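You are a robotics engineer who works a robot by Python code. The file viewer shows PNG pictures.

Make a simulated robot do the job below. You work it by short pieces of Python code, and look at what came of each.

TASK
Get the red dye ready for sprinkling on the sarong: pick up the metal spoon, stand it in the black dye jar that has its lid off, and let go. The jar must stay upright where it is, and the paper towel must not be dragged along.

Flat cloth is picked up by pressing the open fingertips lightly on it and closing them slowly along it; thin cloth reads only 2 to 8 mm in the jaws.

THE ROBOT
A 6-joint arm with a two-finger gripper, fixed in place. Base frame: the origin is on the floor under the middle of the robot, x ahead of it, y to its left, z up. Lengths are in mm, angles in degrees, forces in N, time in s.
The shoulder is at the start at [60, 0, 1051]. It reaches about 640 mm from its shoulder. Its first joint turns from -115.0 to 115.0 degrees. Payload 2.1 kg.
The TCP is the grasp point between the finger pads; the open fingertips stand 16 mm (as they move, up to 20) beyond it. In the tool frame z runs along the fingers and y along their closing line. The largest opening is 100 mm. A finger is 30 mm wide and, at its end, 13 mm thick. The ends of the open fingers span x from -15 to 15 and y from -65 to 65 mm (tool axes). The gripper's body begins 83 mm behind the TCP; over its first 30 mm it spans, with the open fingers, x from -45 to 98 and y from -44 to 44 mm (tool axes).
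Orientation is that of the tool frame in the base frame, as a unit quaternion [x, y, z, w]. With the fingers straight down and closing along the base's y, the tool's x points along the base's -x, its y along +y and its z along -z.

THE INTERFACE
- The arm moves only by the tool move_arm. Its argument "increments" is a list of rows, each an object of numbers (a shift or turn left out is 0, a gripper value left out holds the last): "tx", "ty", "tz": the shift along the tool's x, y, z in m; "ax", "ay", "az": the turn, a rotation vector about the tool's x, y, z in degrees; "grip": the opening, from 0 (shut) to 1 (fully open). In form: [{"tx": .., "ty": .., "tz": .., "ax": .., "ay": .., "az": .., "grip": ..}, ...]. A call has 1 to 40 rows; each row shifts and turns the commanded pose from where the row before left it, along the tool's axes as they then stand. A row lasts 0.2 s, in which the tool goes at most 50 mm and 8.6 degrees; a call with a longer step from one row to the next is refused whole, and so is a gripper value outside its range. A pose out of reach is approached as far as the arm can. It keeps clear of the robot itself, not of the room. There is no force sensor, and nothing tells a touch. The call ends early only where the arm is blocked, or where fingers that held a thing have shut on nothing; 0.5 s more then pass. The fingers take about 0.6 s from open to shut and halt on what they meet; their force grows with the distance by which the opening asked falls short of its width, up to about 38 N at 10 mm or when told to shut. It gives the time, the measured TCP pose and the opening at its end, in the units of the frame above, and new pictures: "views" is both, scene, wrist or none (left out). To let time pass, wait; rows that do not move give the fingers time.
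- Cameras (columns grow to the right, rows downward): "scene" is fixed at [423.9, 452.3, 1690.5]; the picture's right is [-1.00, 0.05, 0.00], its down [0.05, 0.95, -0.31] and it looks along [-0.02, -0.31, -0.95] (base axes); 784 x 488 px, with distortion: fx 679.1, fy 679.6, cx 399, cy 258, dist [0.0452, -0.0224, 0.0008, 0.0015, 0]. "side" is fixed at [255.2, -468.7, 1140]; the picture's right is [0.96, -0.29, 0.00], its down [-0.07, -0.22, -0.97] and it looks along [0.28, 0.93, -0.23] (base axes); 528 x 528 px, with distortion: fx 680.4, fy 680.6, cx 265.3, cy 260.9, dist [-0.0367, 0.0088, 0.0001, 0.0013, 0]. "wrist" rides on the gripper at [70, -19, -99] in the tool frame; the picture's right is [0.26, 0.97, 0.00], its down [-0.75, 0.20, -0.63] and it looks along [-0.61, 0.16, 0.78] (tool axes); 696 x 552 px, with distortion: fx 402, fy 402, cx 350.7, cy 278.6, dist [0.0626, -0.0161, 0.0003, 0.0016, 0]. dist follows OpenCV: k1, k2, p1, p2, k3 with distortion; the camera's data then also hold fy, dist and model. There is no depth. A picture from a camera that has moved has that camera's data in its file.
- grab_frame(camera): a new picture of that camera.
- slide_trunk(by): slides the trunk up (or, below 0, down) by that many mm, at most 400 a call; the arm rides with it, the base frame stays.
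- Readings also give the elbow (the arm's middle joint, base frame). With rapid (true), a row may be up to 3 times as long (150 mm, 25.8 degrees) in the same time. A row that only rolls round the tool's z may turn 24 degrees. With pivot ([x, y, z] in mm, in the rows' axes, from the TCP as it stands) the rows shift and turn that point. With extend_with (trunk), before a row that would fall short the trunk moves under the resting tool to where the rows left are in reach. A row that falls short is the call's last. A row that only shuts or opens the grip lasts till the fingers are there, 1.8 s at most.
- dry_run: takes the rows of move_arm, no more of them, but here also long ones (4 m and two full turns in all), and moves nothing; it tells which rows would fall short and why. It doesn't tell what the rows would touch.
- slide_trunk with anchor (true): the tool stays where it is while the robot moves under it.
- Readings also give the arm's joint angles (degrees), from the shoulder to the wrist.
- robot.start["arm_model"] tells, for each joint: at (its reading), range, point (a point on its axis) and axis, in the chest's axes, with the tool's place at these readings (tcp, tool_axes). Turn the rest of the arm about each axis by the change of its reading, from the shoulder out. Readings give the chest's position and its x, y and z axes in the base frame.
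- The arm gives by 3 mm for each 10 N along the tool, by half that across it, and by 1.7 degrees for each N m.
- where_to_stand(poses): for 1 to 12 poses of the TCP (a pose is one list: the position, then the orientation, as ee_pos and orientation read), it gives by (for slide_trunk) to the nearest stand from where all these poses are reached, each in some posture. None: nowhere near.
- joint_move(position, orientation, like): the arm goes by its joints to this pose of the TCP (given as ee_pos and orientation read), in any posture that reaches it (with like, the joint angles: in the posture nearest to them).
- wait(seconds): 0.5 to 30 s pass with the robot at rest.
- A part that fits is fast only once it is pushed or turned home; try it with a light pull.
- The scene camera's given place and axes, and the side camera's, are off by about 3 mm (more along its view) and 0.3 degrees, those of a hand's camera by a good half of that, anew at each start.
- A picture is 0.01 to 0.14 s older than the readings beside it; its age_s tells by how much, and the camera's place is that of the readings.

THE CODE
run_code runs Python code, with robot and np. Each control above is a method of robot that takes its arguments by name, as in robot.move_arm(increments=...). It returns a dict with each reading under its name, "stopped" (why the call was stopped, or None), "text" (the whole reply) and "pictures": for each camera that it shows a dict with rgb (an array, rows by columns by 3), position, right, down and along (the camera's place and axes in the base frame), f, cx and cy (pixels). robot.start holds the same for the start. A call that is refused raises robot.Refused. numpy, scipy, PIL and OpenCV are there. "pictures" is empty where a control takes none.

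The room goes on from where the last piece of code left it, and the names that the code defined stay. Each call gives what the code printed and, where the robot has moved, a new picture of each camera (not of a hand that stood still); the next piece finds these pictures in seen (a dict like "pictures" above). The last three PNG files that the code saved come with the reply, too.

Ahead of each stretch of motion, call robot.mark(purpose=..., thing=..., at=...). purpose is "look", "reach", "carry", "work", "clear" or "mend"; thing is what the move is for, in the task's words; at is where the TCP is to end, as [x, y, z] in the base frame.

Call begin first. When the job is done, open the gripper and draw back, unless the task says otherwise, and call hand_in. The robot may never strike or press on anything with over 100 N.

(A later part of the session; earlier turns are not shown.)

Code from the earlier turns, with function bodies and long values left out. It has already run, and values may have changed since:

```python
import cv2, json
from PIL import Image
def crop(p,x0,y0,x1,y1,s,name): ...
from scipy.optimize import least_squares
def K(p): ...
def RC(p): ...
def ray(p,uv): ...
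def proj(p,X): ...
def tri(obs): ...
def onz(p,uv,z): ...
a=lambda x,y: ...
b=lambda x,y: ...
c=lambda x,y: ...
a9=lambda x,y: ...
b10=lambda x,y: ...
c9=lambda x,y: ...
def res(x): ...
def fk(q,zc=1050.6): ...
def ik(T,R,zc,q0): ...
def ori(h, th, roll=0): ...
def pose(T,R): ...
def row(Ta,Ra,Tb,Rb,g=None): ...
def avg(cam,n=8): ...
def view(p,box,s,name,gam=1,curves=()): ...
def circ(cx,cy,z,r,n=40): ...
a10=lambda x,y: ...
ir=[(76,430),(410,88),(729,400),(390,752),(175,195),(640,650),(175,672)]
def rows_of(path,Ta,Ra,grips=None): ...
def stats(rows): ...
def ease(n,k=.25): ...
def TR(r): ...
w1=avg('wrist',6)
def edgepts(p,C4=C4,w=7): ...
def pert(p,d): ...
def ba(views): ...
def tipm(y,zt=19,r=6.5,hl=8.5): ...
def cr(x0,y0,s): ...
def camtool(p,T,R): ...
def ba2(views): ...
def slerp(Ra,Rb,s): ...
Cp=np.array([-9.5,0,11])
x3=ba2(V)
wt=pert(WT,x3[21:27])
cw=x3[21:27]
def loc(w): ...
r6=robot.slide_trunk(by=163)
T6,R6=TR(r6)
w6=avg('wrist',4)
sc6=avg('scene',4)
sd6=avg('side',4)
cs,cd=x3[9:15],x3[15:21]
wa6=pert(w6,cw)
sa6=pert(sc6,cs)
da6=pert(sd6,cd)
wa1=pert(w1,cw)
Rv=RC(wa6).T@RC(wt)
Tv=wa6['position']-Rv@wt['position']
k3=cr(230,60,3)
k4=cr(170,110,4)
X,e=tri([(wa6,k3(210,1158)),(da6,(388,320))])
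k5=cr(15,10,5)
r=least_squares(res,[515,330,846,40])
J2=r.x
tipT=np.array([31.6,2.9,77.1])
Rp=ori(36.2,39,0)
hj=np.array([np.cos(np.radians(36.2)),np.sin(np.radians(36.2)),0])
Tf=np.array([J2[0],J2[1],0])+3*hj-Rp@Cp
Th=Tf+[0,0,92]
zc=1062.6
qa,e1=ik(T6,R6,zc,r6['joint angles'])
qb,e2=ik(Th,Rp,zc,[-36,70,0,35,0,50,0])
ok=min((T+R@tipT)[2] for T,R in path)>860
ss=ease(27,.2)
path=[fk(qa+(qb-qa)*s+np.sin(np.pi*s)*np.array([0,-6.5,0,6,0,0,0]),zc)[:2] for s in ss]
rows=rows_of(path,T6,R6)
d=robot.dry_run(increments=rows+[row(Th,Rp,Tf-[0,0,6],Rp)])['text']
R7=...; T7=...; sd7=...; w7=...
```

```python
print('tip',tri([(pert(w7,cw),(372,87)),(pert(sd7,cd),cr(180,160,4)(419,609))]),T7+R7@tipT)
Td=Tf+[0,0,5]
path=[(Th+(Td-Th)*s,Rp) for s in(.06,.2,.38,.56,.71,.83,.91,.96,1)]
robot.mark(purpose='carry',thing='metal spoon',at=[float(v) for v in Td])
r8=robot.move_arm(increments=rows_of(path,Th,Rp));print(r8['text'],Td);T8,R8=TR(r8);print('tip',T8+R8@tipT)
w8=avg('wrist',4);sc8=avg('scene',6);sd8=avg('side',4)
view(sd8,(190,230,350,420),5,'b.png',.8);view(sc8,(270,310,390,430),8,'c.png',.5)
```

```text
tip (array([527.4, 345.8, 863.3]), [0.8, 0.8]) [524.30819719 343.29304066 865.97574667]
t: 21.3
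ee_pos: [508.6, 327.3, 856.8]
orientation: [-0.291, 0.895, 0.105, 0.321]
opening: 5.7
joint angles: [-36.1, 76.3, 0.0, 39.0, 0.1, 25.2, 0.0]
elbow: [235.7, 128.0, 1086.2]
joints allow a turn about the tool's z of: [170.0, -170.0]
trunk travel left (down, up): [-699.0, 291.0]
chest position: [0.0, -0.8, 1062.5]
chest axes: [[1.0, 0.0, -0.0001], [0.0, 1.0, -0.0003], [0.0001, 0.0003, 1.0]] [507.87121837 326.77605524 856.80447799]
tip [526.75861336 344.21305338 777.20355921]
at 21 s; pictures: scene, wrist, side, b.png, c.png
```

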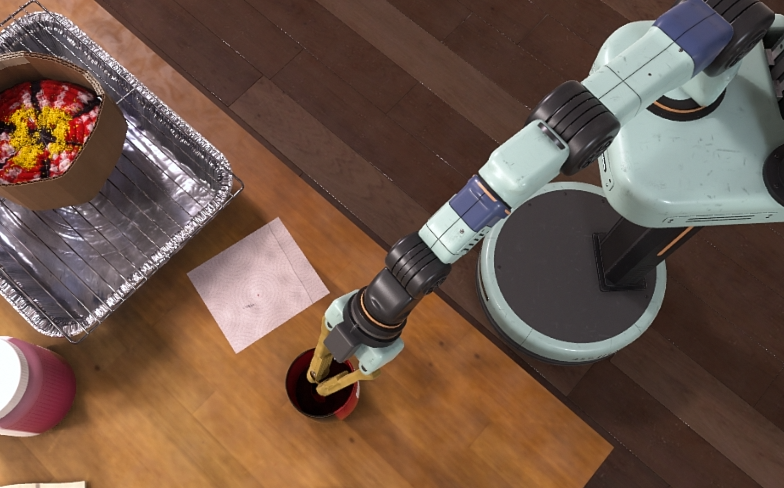

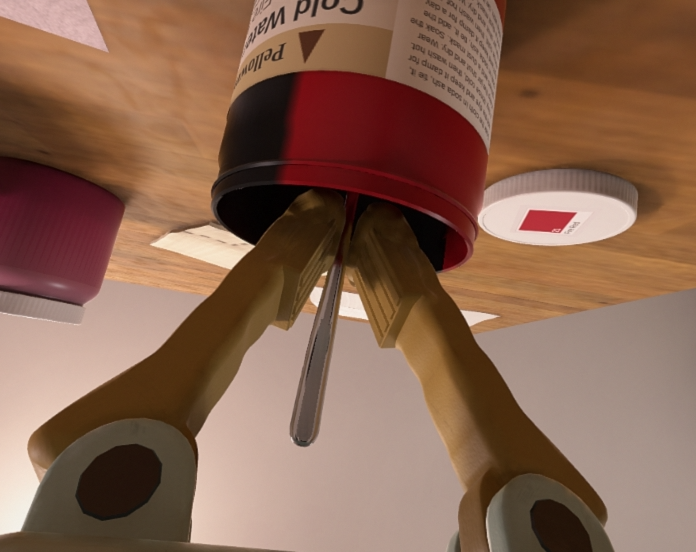

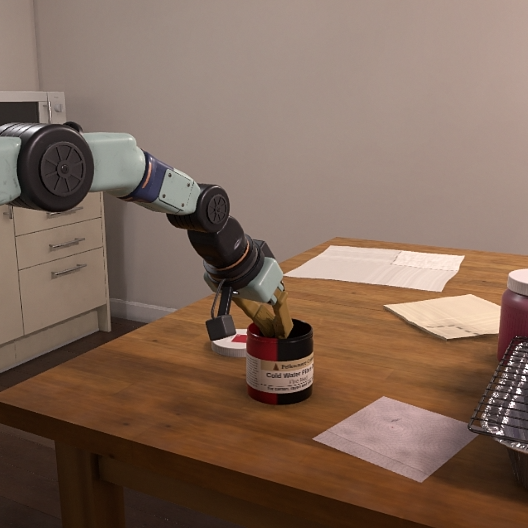

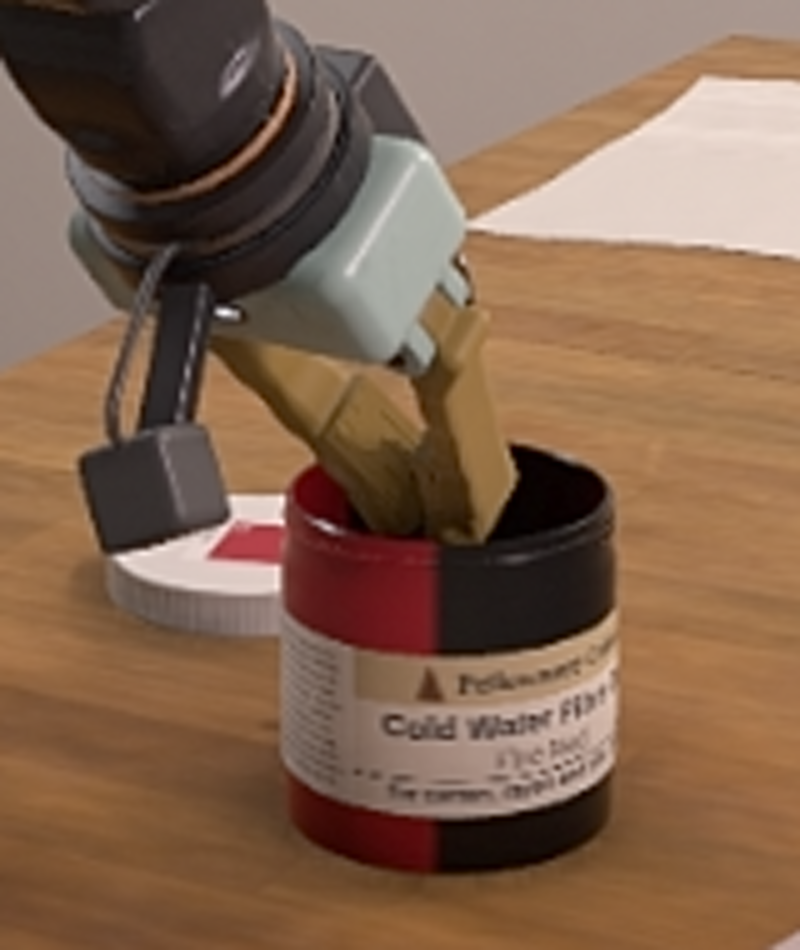

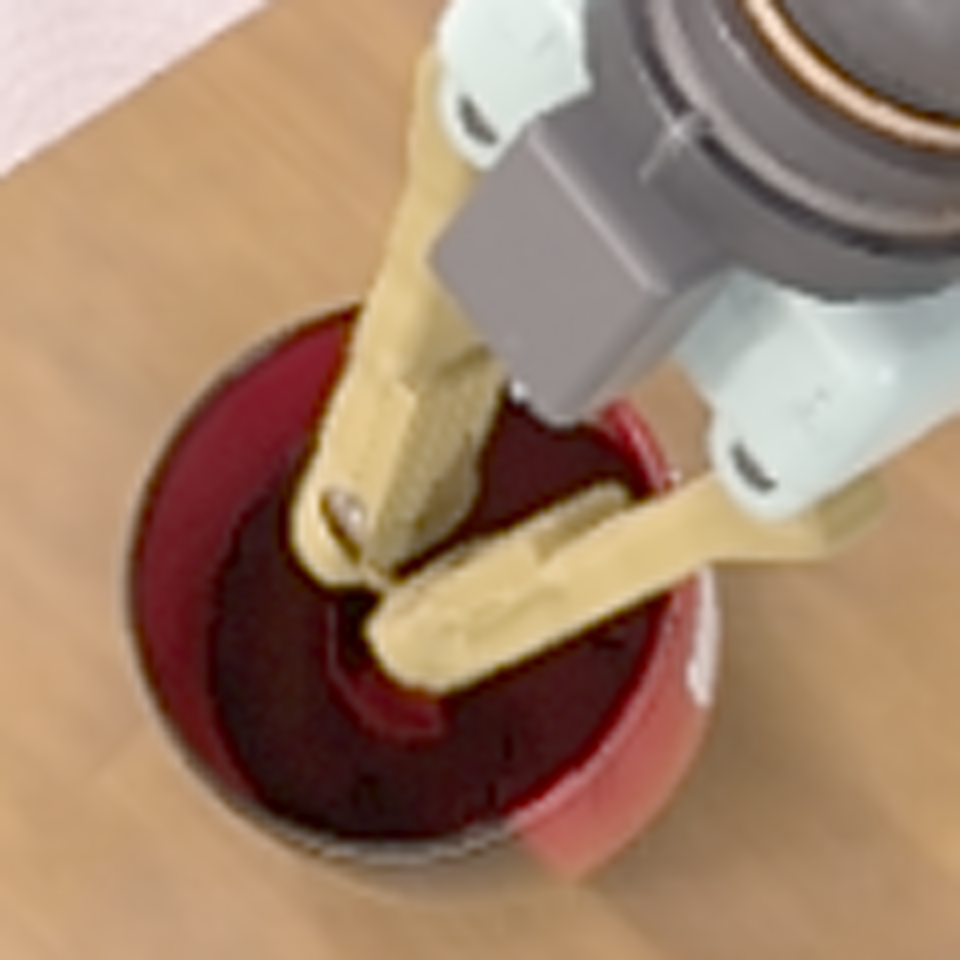

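```python
Te=Td+[0,0,-6]
robot.mark(purpose='carry',thing='metal spoon',at=[float(v) for v in Te])
r9=robot.move_arm(increments=rows_of([(Td+(Te-Td)*s,Rp) for s in(.55,1)],Td,Rp));print(r9['text'],Te);T9,R9=TR(r9);print('tip',T9+R9@tipT)
w9=avg('wrist',4);sc9=avg('scene',6)
im=np.hstack([cv2.resize(w['rgb'][170:460,270:390],None,fx=3,fy=3,interpolation=cv2.INTER_CUBIC) for w in(w7,w8,w9)]);Image.fromarray(im).save('b.png')
view(sc9,(270,310,390,430),8,'c.png',.5)
rt=(circ(*J2,n=72)-T9)@R9;print(rt[(rt[:,0]>0)&(abs(rt[:,1])>15)].round())
```

```text
t: 22.2
ee_pos: [507.5, 325.8, 851.5]
orientation: [-0.291, 0.895, 0.105, 0.321]
opening: 5.7
joint angles: [-36.1, 77.4, 0.0, 38.3, 0.2, 24.8, -0.1]
elbow: [238.3, 129.0, 1081.3]
joints allow a turn about the tool's z of: [170.0, -170.0]
trunk travel left (down, up): [-699.0, 291.0]
chest position: [-0.1, -0.9, 1062.5]
chest axes: [[1.0, 0.0, 0.0], [0.0, 1.0, -0.0002], [0.0, 0.0002, 1.0]] [507.87121837 326.77605524 850.80447799]
tip [525.65861336 342.71305338 771.90355921]
[[  1.  40.   5.]
 [  4.  39.   3.]
 [  6.  38.   1.]
 [  9.  36.  -1.]
 [ 11.  34.  -3.]
 [ 13.  32.  -5.]
 [ 15.  30.  -7.]
 [ 17.  27.  -8.]
 [ 19.  24. -10.]
 [ 20.  21. -11.]
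 [ 21.  18. -12.]
 [ 23.  15. -13.]
 [ 22. -16. -12.]
 [ 21. -19. -11.]
 [ 19. -22. -10.]
 [ 18. -25.  -9.]
 [ 16. -27.  -7.]
 [ 14. -30.  -6.]
 [ 12. -32.  -4.]
 [  9. -34.  -2.]
 [  7. -36.  -0.]
 [  5. -37.   2.]
 [  2. -38.   4.]]
at 23 s; pictures: scene, wrist, side, b.png, c.png
```

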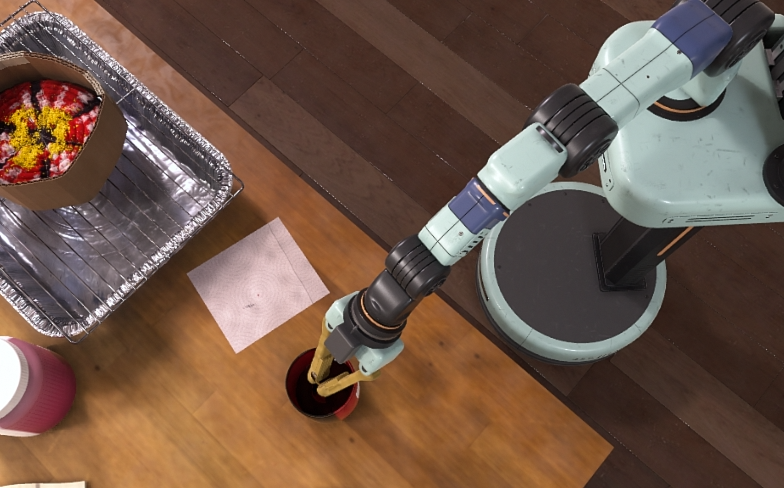

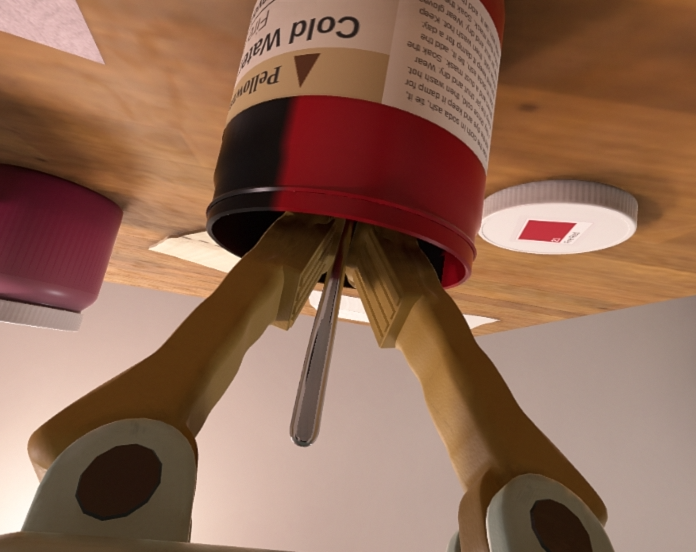

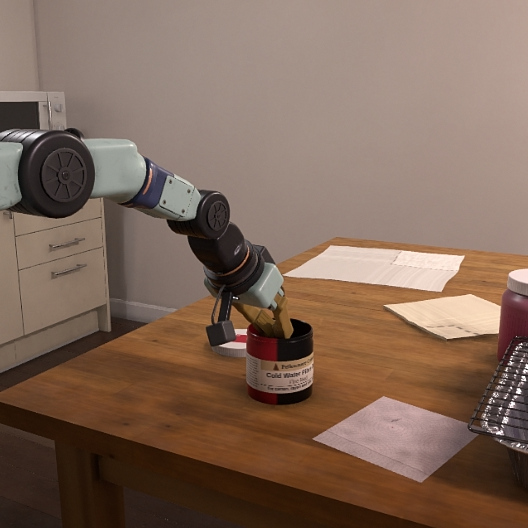

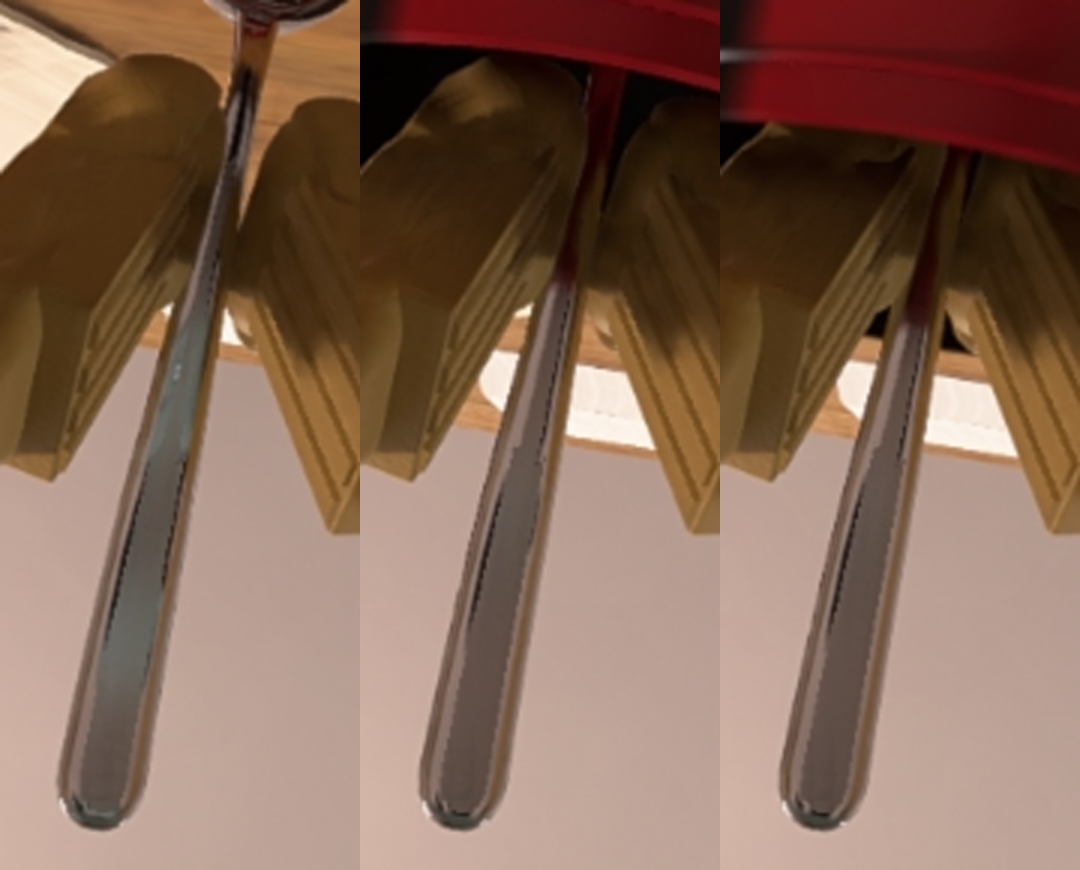

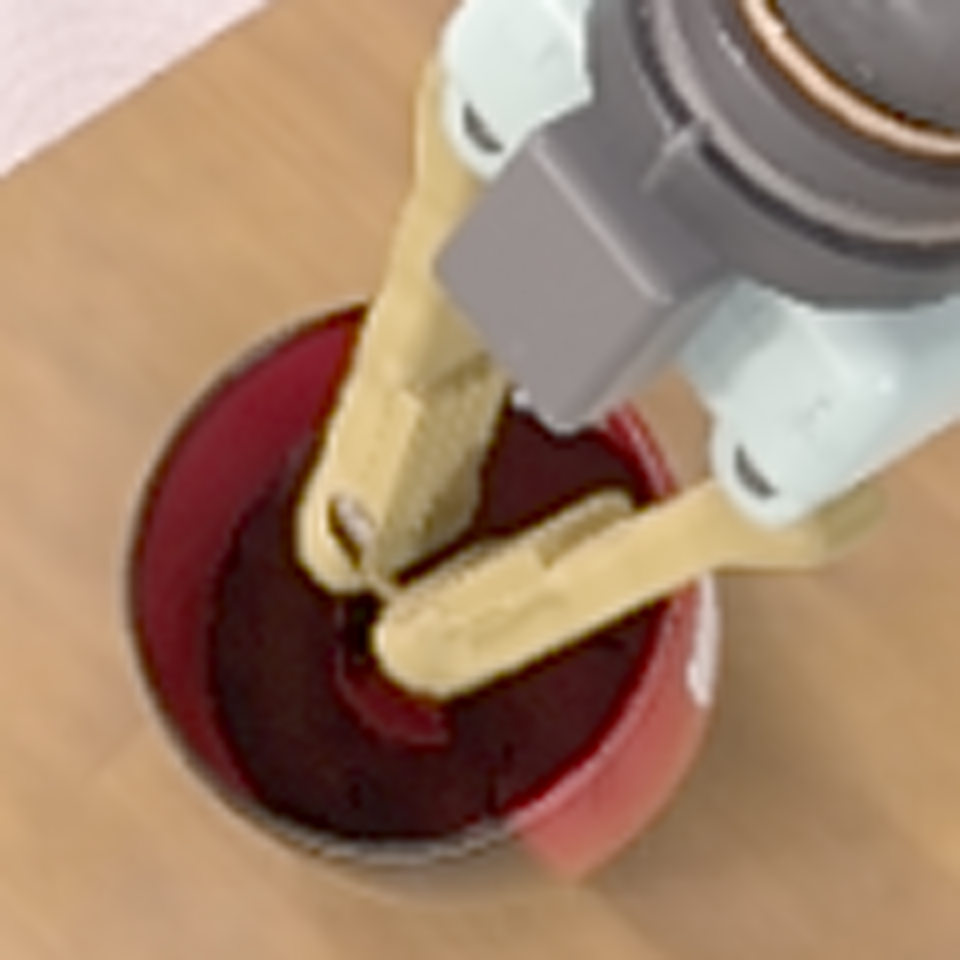

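```python
robot.mark(purpose='clear',thing='metal spoon',at=[float(v) for v in Te])
r10=robot.move_arm(increments=[dict(grip=.16)]);print(r10['text'])
w10=avg('wrist',4);sc10=avg('scene',6);sd10=avg('side',4)
view(sd10,(190,230,350,420),5,'b.png',.8);view(sc10,(270,310,390,430),8,'c.png',.5)
```

```text
t: 23.6
ee_pos: [508.0, 327.8, 850.6]
orientation: [-0.291, 0.895, 0.105, 0.321]
opening: 16.2
joint angles: [-36.1, 77.7, 0.0, 37.9, 0.1, 25.0, 0.0]
elbow: [237.7, 129.6, 1079.9]
joints allow a turn about the tool's z of: [170.0, -170.0]
trunk travel left (down, up): [-699.0, 291.0]
chest position: [0.0, -0.9, 1062.5]
chest axes: [[1.0, 0.0, 0.0], [0.0, 1.0, -0.0003], [0.0, 0.0003, 1.0]]
at 24 s; pictures: scene, wrist, side, b.png, c.png
```

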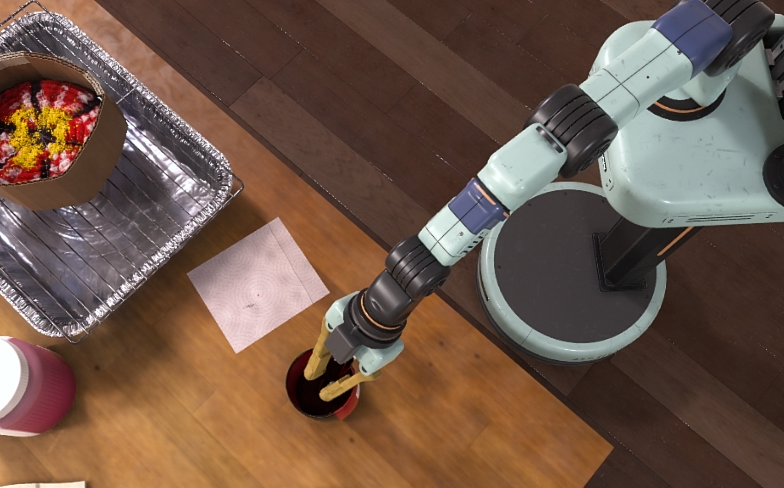

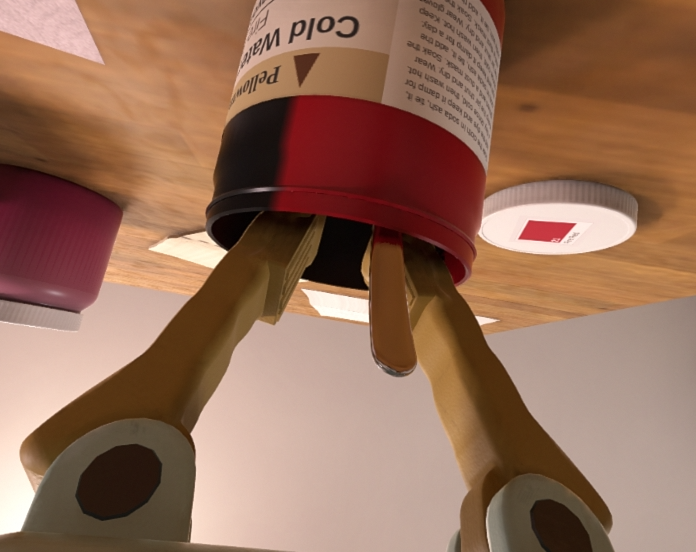

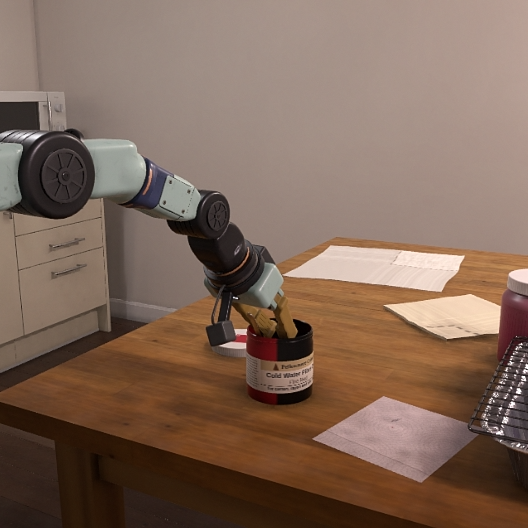

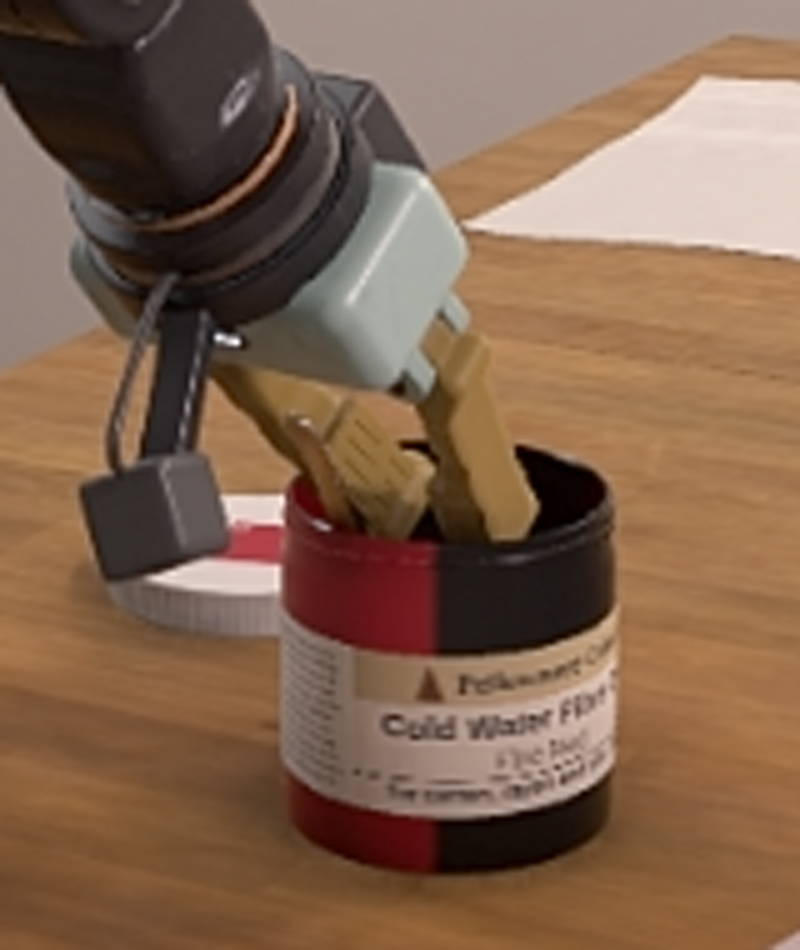

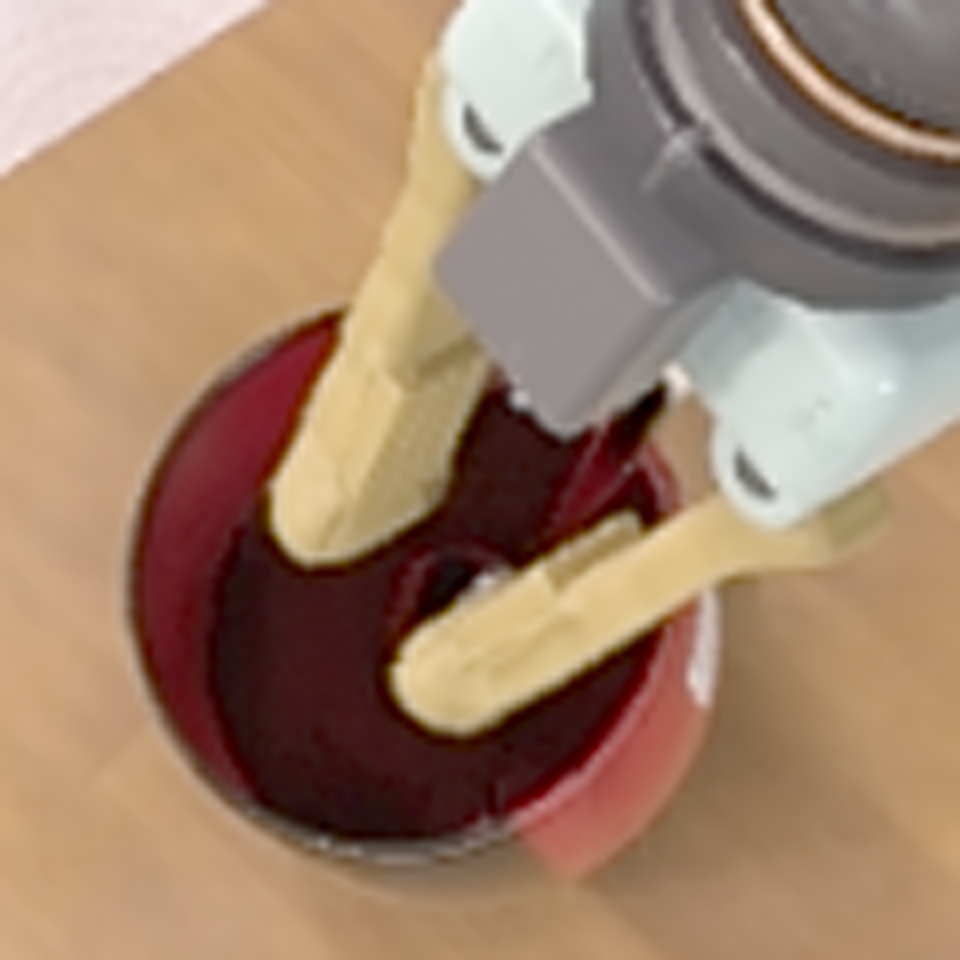

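```python
X,e=tri([(pert(w10,cw),(396,375)),(pert(sd10,cd),cr(190,230,5)(297,416))]);print('handle end',X,e,(X-Te)@Rp)
path=[(Te+[0,0,z]-b_*hj,Rp) for z,b_ in[(6,0),(19,0),(38,0),(62,1),(87,7),(109,18),(125,30),(132,37)]]
rows=rows_of(path,Te,Rp,[.16,.16,.16,.16,1,1,1,1])
d=robot.dry_run(increments=rows)['text'];print(d)
if 'every row' in d:
    robot.mark(purpose='clear',thing='metal spoon',at=[float(v) for v in path[-1][0]])
    r11=robot.move_arm(increments=rows);print(r11['text'])
    sc11=avg('scene',6);sd11=avg('side',4)
    view(sd11,(210,250,490,500),4,'b.png',.8);view(sc11,(170,200,390,440),4,'c.png',.6)
```

```text
handle end [467.3 303.9 882.2] [1.2, 1.2] [ 16.18522918   5.50152283 -53.50502844]
every row is in reach
t: 26.3
ee_pos: [478.4, 304.0, 982.9]
orientation: [-0.292, 0.896, 0.103, 0.32]
opening: 100.2
joint angles: [-36.1, 45.7, 0.0, 64.1, -0.1, 30.8, 0.0]
elbow: [203.0, 104.8, 1195.1]
joints allow a turn about the tool's z of: [170.0, -170.0]
trunk travel left (down, up): [-699.0, 291.0]
chest position: [-0.1, -0.9, 1062.5]
chest axes: [[1.0, 0.0, 0.0], [0.0, 1.0, -0.0002], [0.0, 0.0002, 1.0]]
at 26 s; pictures: scene, wrist, side, b.png, c.png
```

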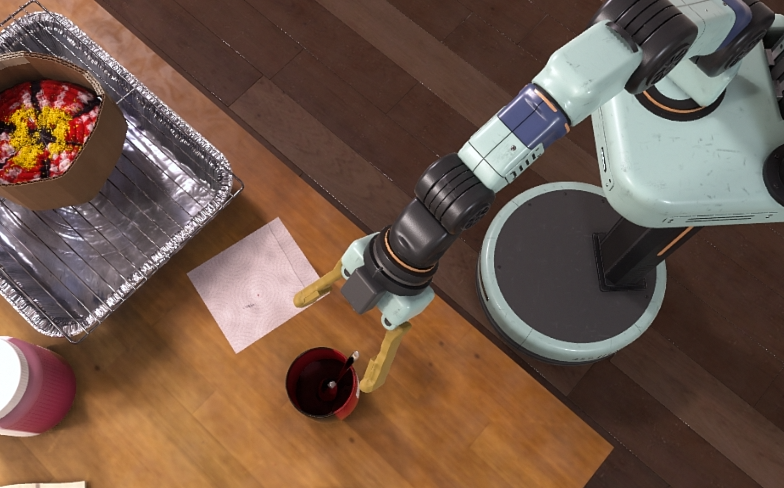

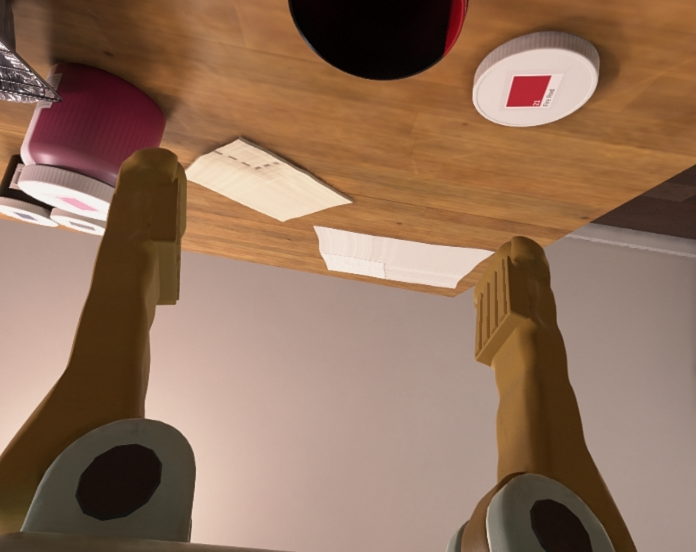

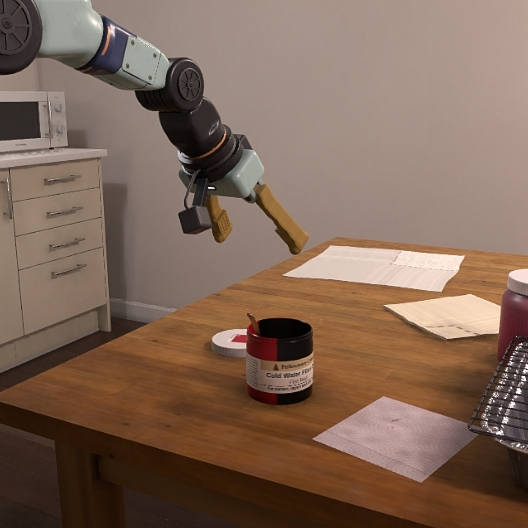

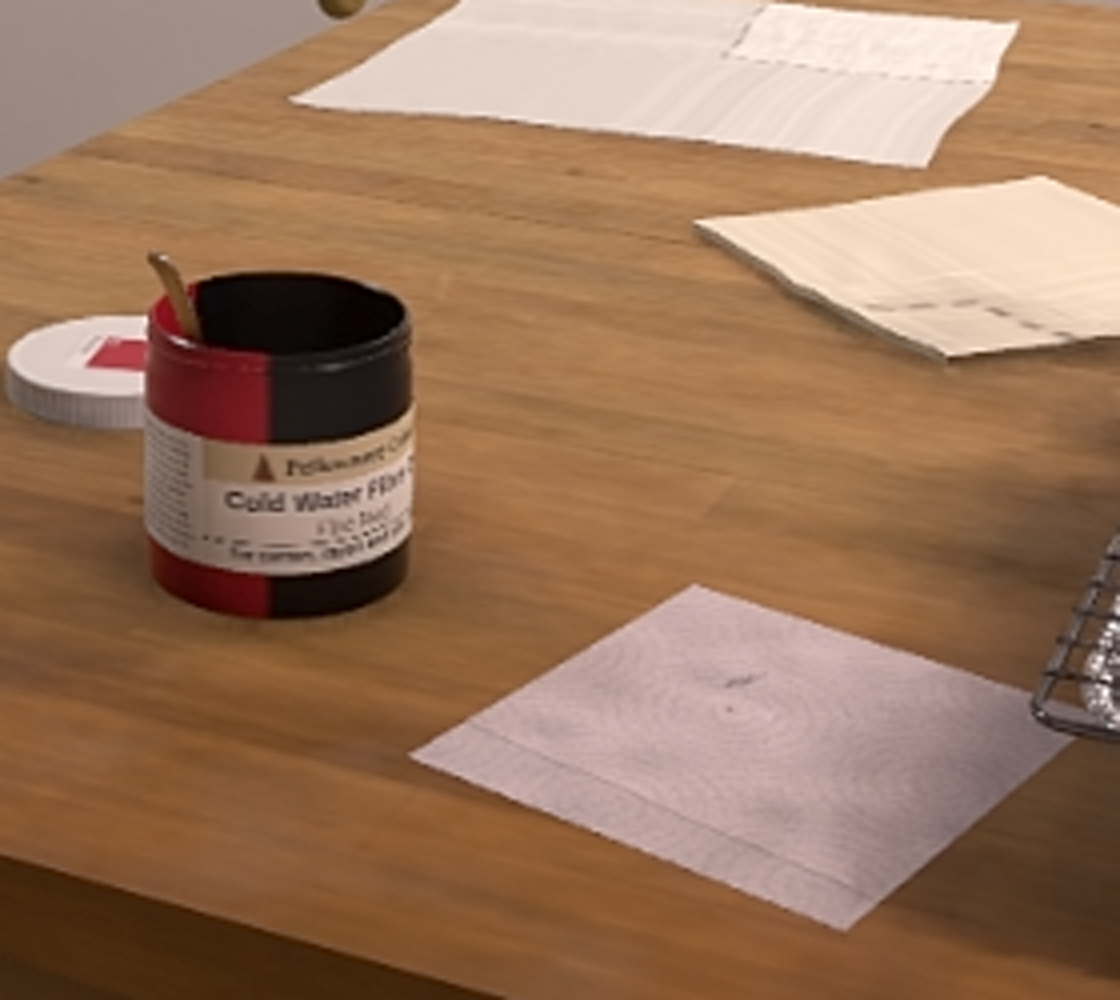

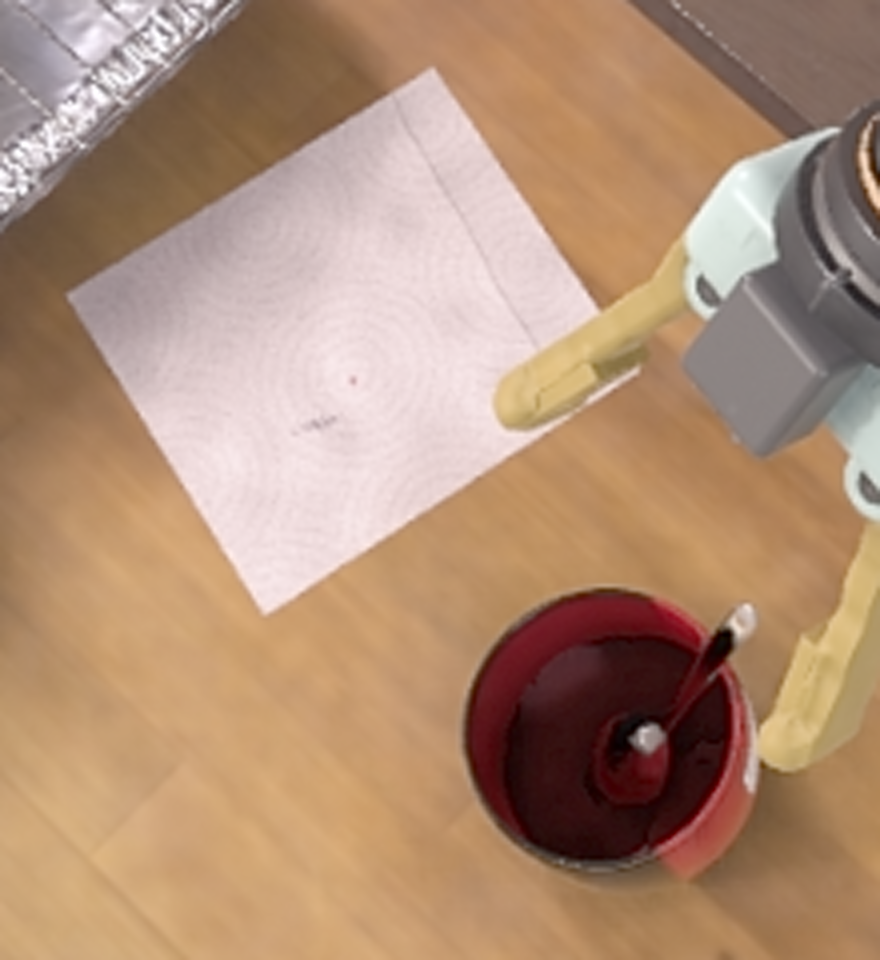

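Request:
hand_in()

```text
Handed in.
```

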